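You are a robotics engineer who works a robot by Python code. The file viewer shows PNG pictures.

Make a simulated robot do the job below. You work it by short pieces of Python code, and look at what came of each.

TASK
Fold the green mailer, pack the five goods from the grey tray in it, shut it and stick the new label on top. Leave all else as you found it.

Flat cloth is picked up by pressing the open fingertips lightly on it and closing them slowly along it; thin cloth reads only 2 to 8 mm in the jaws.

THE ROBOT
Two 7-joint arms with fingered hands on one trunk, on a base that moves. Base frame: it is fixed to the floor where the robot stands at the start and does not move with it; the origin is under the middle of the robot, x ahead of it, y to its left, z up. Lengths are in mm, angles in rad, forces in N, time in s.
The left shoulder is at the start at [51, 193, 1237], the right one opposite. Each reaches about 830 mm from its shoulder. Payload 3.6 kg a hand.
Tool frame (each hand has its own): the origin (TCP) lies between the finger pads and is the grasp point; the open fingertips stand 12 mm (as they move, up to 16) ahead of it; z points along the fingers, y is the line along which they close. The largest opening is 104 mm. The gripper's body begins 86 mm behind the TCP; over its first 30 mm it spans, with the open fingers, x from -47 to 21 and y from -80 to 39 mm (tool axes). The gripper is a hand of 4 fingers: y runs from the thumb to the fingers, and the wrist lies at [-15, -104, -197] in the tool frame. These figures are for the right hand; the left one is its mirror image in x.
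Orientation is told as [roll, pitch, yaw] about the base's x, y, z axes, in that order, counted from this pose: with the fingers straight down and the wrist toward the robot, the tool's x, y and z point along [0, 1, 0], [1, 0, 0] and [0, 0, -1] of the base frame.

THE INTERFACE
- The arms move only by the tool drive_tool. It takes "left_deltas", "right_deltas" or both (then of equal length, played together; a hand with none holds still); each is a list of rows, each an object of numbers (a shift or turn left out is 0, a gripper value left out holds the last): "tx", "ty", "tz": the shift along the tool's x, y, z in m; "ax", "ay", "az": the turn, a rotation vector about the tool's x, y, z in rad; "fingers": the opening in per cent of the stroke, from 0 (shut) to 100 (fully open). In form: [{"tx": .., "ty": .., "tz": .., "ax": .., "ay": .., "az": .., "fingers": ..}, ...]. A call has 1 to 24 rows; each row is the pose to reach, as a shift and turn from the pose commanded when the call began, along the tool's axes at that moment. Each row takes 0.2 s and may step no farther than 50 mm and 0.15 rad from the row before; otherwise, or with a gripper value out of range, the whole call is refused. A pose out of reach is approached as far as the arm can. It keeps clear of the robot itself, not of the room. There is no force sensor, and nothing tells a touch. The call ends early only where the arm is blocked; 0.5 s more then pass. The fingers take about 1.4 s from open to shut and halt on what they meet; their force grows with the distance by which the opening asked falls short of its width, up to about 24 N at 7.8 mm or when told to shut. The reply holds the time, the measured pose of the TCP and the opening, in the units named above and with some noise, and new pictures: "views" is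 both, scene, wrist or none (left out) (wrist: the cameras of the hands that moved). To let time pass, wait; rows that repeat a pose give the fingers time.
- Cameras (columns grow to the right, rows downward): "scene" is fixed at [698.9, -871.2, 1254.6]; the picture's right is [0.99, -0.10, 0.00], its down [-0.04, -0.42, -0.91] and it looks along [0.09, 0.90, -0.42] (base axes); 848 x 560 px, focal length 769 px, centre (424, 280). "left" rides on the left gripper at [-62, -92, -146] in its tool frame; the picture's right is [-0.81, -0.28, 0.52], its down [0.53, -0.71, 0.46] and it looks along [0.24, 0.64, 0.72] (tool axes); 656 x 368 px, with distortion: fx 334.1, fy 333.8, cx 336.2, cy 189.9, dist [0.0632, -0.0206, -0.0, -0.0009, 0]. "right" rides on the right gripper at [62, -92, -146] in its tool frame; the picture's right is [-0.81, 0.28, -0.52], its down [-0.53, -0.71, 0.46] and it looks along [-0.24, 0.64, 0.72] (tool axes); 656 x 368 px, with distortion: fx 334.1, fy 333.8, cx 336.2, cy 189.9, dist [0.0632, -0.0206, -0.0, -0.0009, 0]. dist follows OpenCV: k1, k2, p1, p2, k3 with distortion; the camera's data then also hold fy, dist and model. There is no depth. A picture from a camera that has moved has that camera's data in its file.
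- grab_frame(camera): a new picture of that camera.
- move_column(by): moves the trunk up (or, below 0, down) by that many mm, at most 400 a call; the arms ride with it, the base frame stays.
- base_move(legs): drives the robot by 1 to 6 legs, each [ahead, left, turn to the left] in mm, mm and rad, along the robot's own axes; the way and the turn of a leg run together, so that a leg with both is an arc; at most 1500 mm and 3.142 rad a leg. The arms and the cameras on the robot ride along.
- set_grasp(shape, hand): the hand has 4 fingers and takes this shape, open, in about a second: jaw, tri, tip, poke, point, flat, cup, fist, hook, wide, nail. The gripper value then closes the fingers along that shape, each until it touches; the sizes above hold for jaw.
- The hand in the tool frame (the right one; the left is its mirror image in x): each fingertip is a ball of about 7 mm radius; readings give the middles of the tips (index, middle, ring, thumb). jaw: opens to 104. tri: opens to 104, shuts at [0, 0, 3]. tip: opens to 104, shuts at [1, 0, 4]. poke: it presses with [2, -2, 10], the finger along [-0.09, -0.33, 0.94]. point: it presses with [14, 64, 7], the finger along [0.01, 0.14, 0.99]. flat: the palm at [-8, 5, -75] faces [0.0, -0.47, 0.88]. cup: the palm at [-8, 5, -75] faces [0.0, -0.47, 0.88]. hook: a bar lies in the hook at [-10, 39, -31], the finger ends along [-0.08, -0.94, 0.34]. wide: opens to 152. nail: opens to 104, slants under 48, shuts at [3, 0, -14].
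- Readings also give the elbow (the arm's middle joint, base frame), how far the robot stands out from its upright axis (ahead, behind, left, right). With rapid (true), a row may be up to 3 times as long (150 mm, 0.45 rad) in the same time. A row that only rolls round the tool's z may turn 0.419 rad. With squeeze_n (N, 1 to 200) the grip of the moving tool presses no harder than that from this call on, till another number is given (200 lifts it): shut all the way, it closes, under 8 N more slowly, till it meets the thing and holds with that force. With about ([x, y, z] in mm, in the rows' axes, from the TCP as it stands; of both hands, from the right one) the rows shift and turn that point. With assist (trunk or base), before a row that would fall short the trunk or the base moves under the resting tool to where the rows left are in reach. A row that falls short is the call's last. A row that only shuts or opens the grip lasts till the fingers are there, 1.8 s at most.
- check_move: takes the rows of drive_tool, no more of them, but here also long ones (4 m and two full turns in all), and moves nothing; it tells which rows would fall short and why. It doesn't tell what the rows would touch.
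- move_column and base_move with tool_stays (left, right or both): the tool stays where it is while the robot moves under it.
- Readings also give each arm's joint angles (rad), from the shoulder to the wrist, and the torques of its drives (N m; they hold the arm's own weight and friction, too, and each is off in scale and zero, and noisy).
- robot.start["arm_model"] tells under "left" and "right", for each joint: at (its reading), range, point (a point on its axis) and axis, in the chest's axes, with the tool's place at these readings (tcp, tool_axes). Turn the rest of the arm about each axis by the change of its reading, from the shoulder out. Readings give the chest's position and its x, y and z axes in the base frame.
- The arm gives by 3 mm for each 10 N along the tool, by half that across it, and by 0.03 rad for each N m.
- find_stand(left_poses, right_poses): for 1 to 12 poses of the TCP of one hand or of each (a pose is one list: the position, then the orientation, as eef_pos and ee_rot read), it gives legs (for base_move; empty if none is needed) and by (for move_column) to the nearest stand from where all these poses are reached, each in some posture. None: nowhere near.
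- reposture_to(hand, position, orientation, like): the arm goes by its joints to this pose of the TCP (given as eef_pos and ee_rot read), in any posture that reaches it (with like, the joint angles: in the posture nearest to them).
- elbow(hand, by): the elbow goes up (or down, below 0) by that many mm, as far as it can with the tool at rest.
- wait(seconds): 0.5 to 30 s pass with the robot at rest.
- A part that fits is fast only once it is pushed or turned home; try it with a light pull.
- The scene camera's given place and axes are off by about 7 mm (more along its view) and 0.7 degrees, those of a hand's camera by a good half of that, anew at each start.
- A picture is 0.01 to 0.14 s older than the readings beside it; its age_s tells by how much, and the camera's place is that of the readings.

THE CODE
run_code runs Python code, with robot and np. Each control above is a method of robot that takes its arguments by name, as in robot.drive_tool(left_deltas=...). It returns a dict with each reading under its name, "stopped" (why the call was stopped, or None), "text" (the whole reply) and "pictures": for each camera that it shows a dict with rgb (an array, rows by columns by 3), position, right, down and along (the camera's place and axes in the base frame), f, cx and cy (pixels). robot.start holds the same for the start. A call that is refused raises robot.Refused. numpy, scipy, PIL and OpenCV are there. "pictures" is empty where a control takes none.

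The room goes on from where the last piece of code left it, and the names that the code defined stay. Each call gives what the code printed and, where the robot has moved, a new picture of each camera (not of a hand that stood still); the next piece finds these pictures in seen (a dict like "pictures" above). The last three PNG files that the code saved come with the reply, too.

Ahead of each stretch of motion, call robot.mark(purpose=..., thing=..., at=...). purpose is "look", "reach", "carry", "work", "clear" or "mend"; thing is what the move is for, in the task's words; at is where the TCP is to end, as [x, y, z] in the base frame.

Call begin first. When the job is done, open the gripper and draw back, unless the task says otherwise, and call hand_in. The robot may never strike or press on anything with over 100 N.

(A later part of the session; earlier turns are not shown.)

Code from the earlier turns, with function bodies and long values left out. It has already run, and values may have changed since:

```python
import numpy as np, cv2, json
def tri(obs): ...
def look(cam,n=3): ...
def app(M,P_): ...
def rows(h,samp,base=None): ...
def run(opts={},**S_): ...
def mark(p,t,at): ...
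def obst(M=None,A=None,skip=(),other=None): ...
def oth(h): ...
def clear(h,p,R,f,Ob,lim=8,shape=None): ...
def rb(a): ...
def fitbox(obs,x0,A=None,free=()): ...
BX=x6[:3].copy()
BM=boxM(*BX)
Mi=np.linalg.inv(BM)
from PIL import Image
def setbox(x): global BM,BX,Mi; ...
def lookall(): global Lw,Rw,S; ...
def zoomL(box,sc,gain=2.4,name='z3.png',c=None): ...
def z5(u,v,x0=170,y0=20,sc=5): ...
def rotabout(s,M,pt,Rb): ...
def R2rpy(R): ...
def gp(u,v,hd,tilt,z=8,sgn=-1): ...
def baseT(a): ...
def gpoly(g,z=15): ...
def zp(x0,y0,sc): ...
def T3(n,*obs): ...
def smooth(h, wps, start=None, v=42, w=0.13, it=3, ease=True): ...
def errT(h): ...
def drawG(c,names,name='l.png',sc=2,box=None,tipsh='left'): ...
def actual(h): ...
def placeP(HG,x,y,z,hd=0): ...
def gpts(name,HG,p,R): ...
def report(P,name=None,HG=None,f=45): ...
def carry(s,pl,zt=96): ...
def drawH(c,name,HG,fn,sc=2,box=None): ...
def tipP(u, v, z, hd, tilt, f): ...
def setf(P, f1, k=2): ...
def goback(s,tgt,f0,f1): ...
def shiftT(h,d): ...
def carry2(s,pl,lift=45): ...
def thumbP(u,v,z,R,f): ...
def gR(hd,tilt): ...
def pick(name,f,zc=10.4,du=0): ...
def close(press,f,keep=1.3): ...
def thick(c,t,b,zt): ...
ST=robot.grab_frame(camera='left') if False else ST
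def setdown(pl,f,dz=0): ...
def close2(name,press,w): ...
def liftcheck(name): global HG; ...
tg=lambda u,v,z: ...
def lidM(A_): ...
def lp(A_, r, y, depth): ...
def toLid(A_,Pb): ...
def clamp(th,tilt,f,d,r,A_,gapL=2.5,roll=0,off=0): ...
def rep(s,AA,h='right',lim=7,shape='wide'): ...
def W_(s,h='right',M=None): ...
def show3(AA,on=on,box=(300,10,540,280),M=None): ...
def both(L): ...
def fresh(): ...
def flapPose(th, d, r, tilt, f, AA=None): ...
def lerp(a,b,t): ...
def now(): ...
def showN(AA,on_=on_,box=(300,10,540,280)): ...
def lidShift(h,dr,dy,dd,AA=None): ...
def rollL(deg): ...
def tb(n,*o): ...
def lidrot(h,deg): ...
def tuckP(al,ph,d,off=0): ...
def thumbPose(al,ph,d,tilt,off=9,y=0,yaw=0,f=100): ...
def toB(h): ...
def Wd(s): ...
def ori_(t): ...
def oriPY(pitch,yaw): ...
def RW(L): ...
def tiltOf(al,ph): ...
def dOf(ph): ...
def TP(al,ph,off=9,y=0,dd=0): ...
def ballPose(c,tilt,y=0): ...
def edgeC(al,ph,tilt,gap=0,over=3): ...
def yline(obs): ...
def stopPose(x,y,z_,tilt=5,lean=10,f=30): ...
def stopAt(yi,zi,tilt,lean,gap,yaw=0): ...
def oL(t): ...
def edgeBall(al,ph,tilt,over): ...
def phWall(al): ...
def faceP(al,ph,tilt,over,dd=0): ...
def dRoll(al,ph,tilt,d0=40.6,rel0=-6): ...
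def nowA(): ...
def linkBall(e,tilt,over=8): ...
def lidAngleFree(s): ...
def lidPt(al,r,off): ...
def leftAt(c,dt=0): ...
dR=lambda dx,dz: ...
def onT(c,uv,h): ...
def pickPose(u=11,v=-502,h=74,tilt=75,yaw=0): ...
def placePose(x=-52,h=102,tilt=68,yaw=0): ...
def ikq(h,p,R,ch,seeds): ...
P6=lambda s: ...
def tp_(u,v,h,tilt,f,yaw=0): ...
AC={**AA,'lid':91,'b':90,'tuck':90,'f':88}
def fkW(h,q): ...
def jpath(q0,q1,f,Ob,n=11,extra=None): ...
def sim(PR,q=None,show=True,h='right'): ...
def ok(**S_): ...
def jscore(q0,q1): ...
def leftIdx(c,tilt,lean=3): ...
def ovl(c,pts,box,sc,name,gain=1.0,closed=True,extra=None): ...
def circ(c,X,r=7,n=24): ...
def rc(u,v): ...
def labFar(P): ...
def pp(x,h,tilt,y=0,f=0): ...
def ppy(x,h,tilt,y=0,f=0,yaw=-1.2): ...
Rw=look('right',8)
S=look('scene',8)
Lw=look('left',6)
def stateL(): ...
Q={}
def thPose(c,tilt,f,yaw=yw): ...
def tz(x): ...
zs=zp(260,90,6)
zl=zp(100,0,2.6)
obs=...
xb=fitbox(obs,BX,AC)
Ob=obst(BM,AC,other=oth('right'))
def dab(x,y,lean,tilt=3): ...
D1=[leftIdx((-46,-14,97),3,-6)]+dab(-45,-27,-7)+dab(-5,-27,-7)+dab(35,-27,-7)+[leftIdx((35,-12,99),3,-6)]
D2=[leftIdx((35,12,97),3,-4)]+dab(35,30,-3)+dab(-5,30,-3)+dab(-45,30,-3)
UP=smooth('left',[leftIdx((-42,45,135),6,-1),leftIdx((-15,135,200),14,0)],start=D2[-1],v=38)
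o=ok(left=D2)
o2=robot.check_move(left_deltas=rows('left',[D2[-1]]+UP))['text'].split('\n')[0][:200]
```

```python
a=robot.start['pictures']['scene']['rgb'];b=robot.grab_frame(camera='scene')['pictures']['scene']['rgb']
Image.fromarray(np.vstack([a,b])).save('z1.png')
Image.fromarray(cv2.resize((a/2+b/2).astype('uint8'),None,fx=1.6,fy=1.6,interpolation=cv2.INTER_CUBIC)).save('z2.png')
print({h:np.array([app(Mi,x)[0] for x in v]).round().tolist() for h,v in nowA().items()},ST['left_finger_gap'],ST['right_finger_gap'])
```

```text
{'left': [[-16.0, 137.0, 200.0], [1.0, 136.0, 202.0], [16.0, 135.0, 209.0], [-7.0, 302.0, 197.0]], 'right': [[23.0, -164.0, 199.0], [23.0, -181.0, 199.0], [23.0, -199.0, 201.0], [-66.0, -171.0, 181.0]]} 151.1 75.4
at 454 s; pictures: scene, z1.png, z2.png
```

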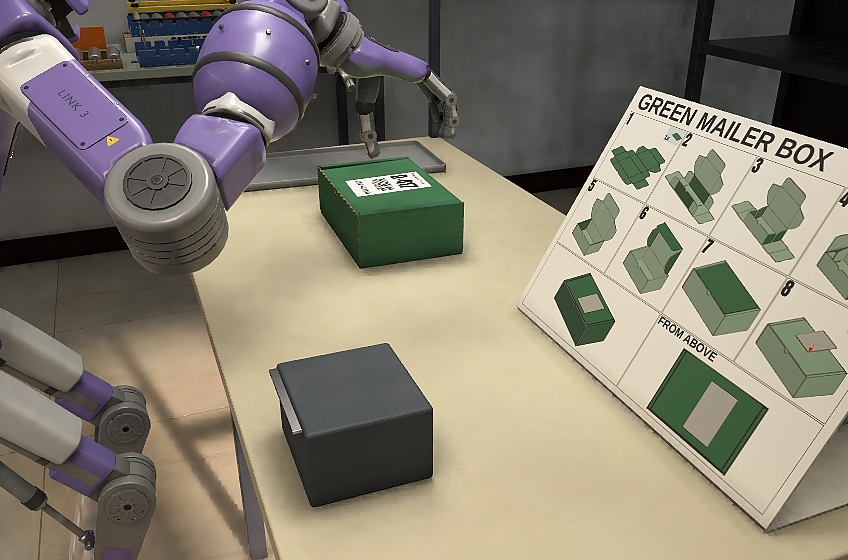

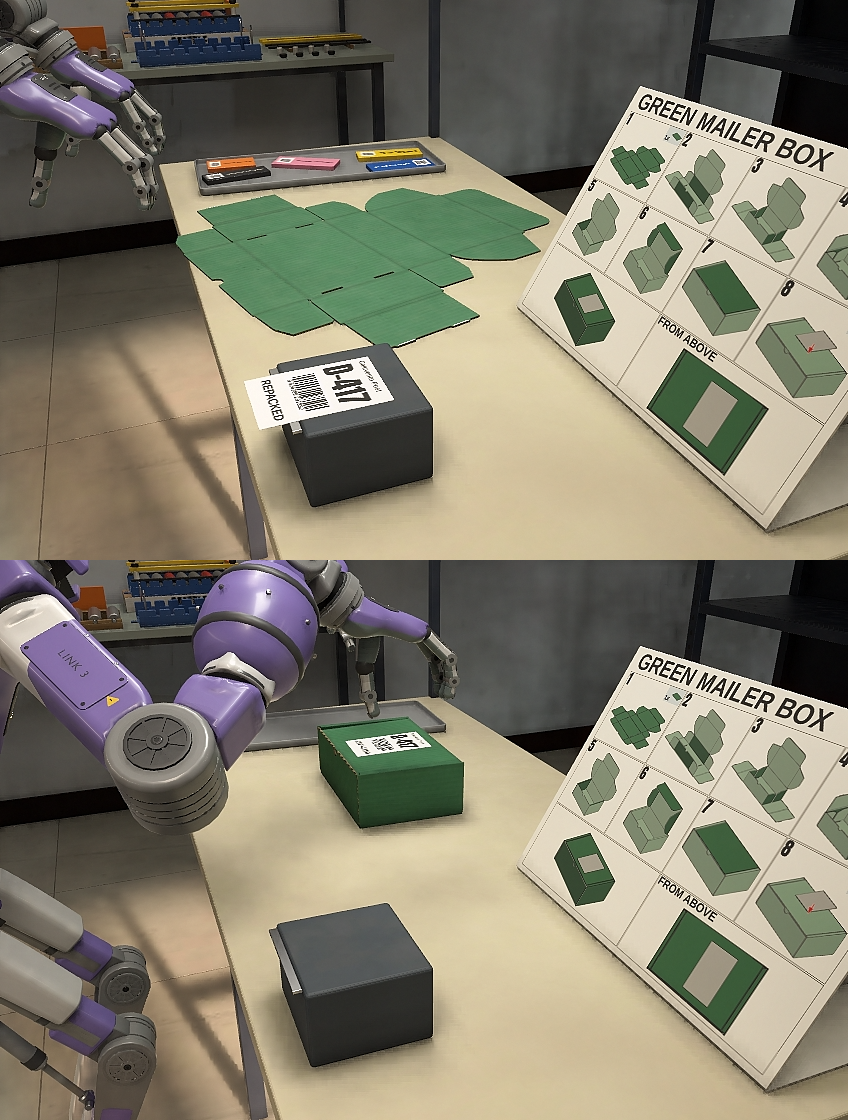

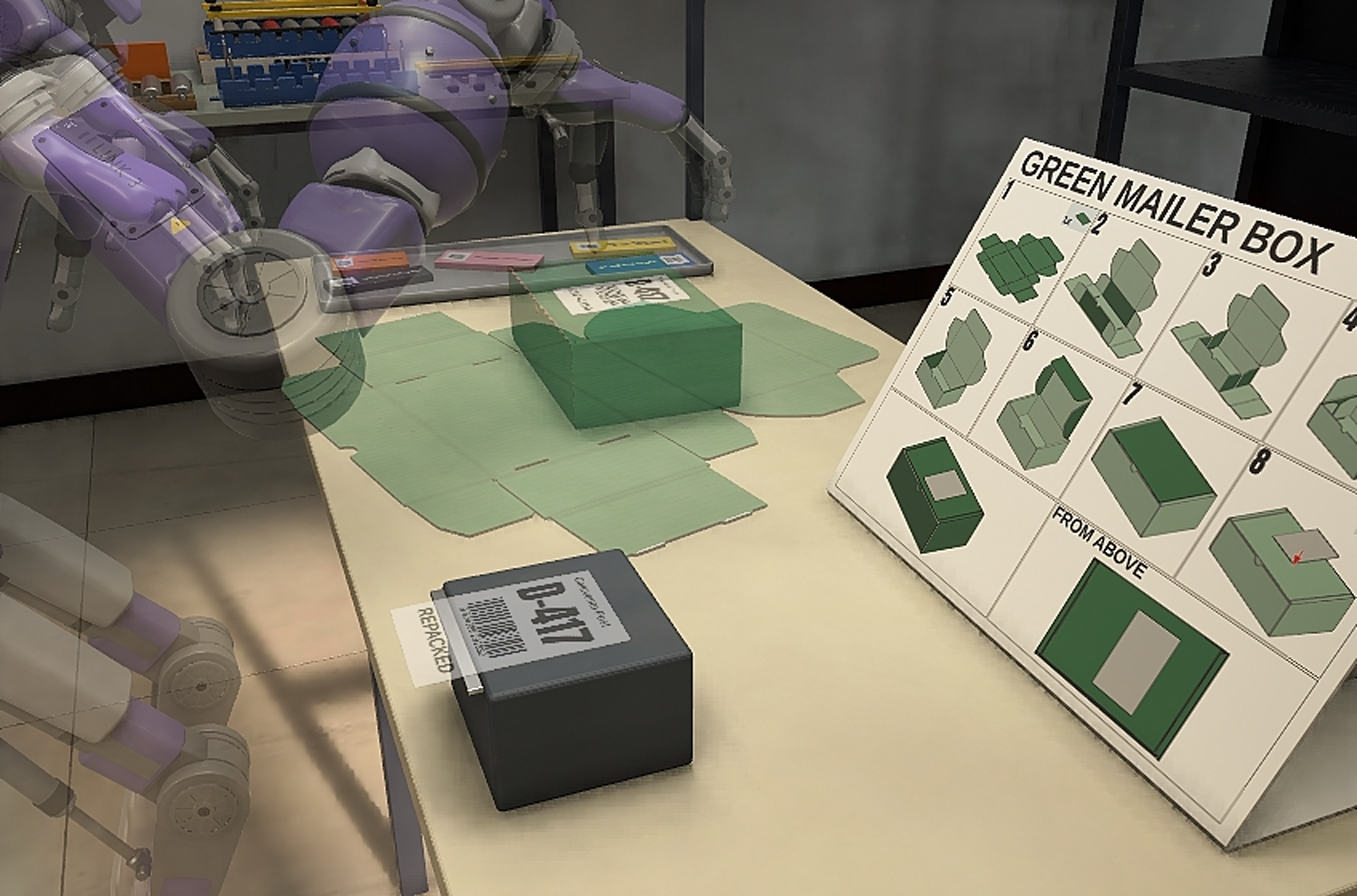

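```python
S=look('scene',8)
src=np.float32([[1093,558],[1230,655],[1161,760],[1034,654]]);src=(src+.5)/1.6-.5
H=cv2.getPerspectiveTransform(src.astype('float32'),np.float32([[100,150],[100+243*3,150],[100+243*3,150+156*3],[100,150+156*3]]))
g=cv2.warpPerspective(S['rgb'].astype('uint8'),H,(930,720),flags=cv2.INTER_CUBIC)
Image.fromarray(g).save('z1.png')
zoomL((530,255,640,360),9,1.0,'z2.png',S)
zoomL((745,300,848,410),9,1.0,'z3.png',S)
```

```text
at 454 s; pictures: z1.png, z2.png, z3.png
```

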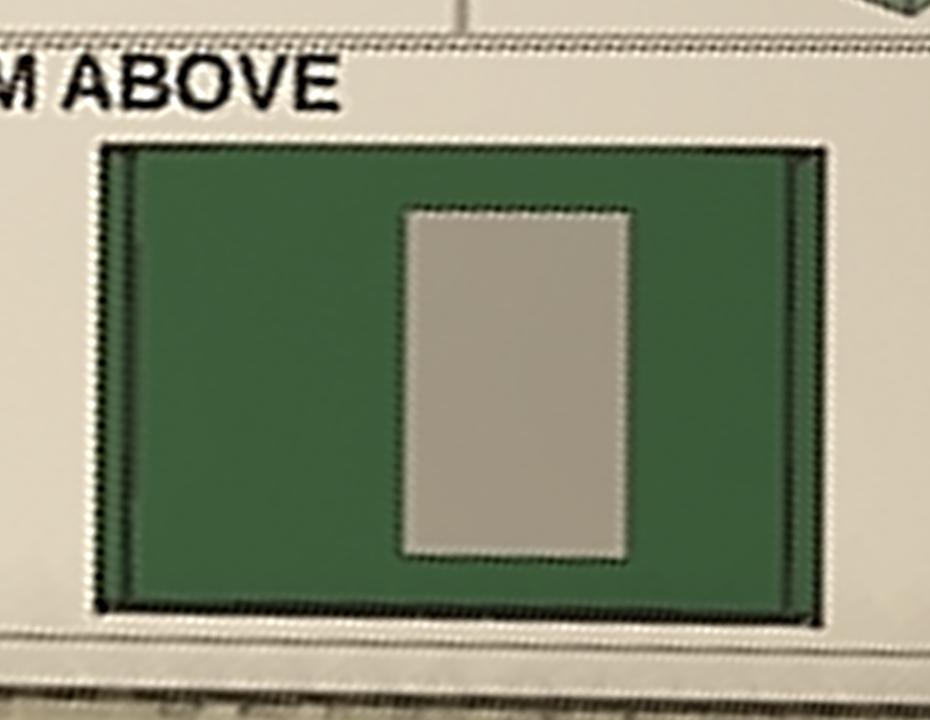

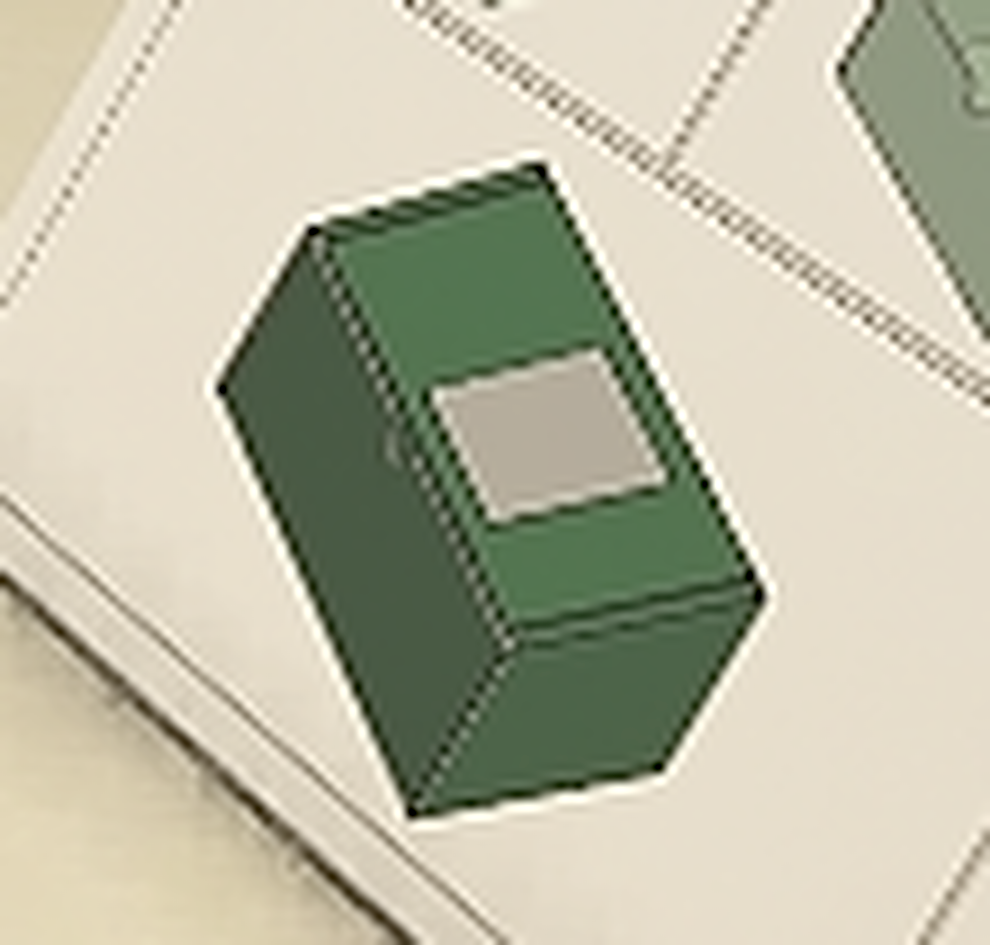

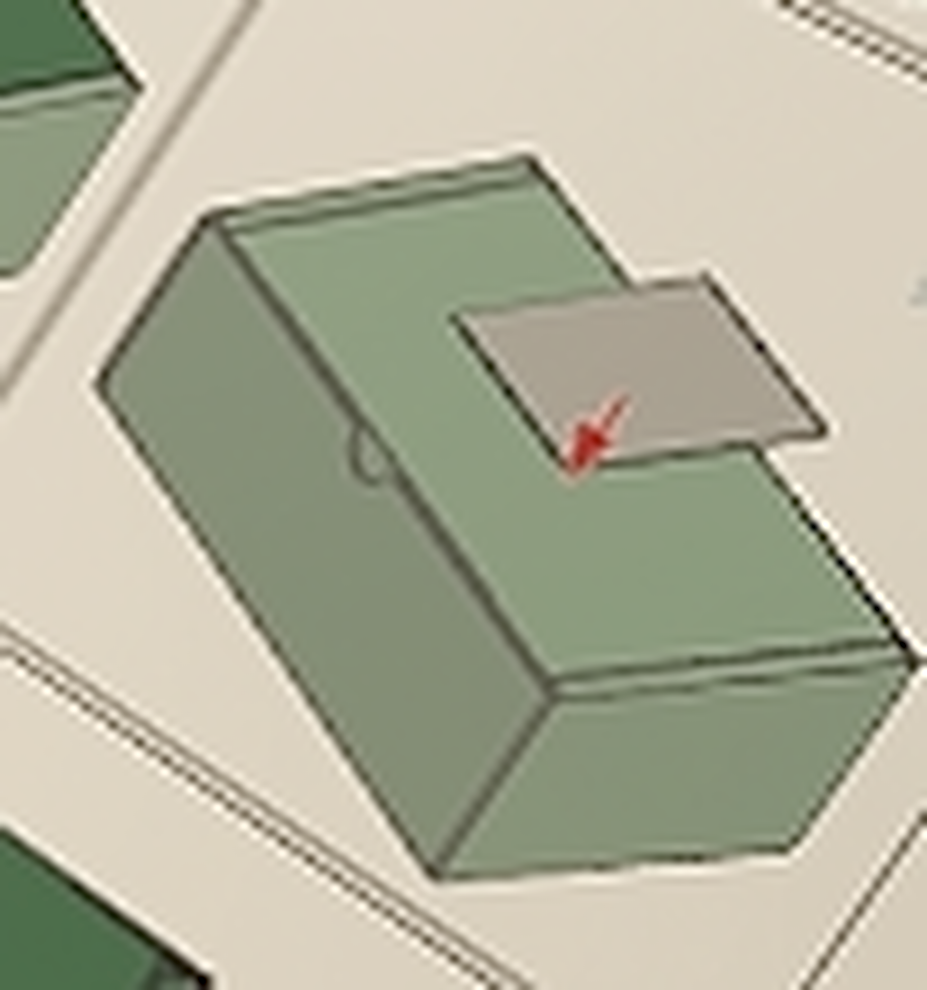

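Request:
hand_in()

```text
Handed in.
```

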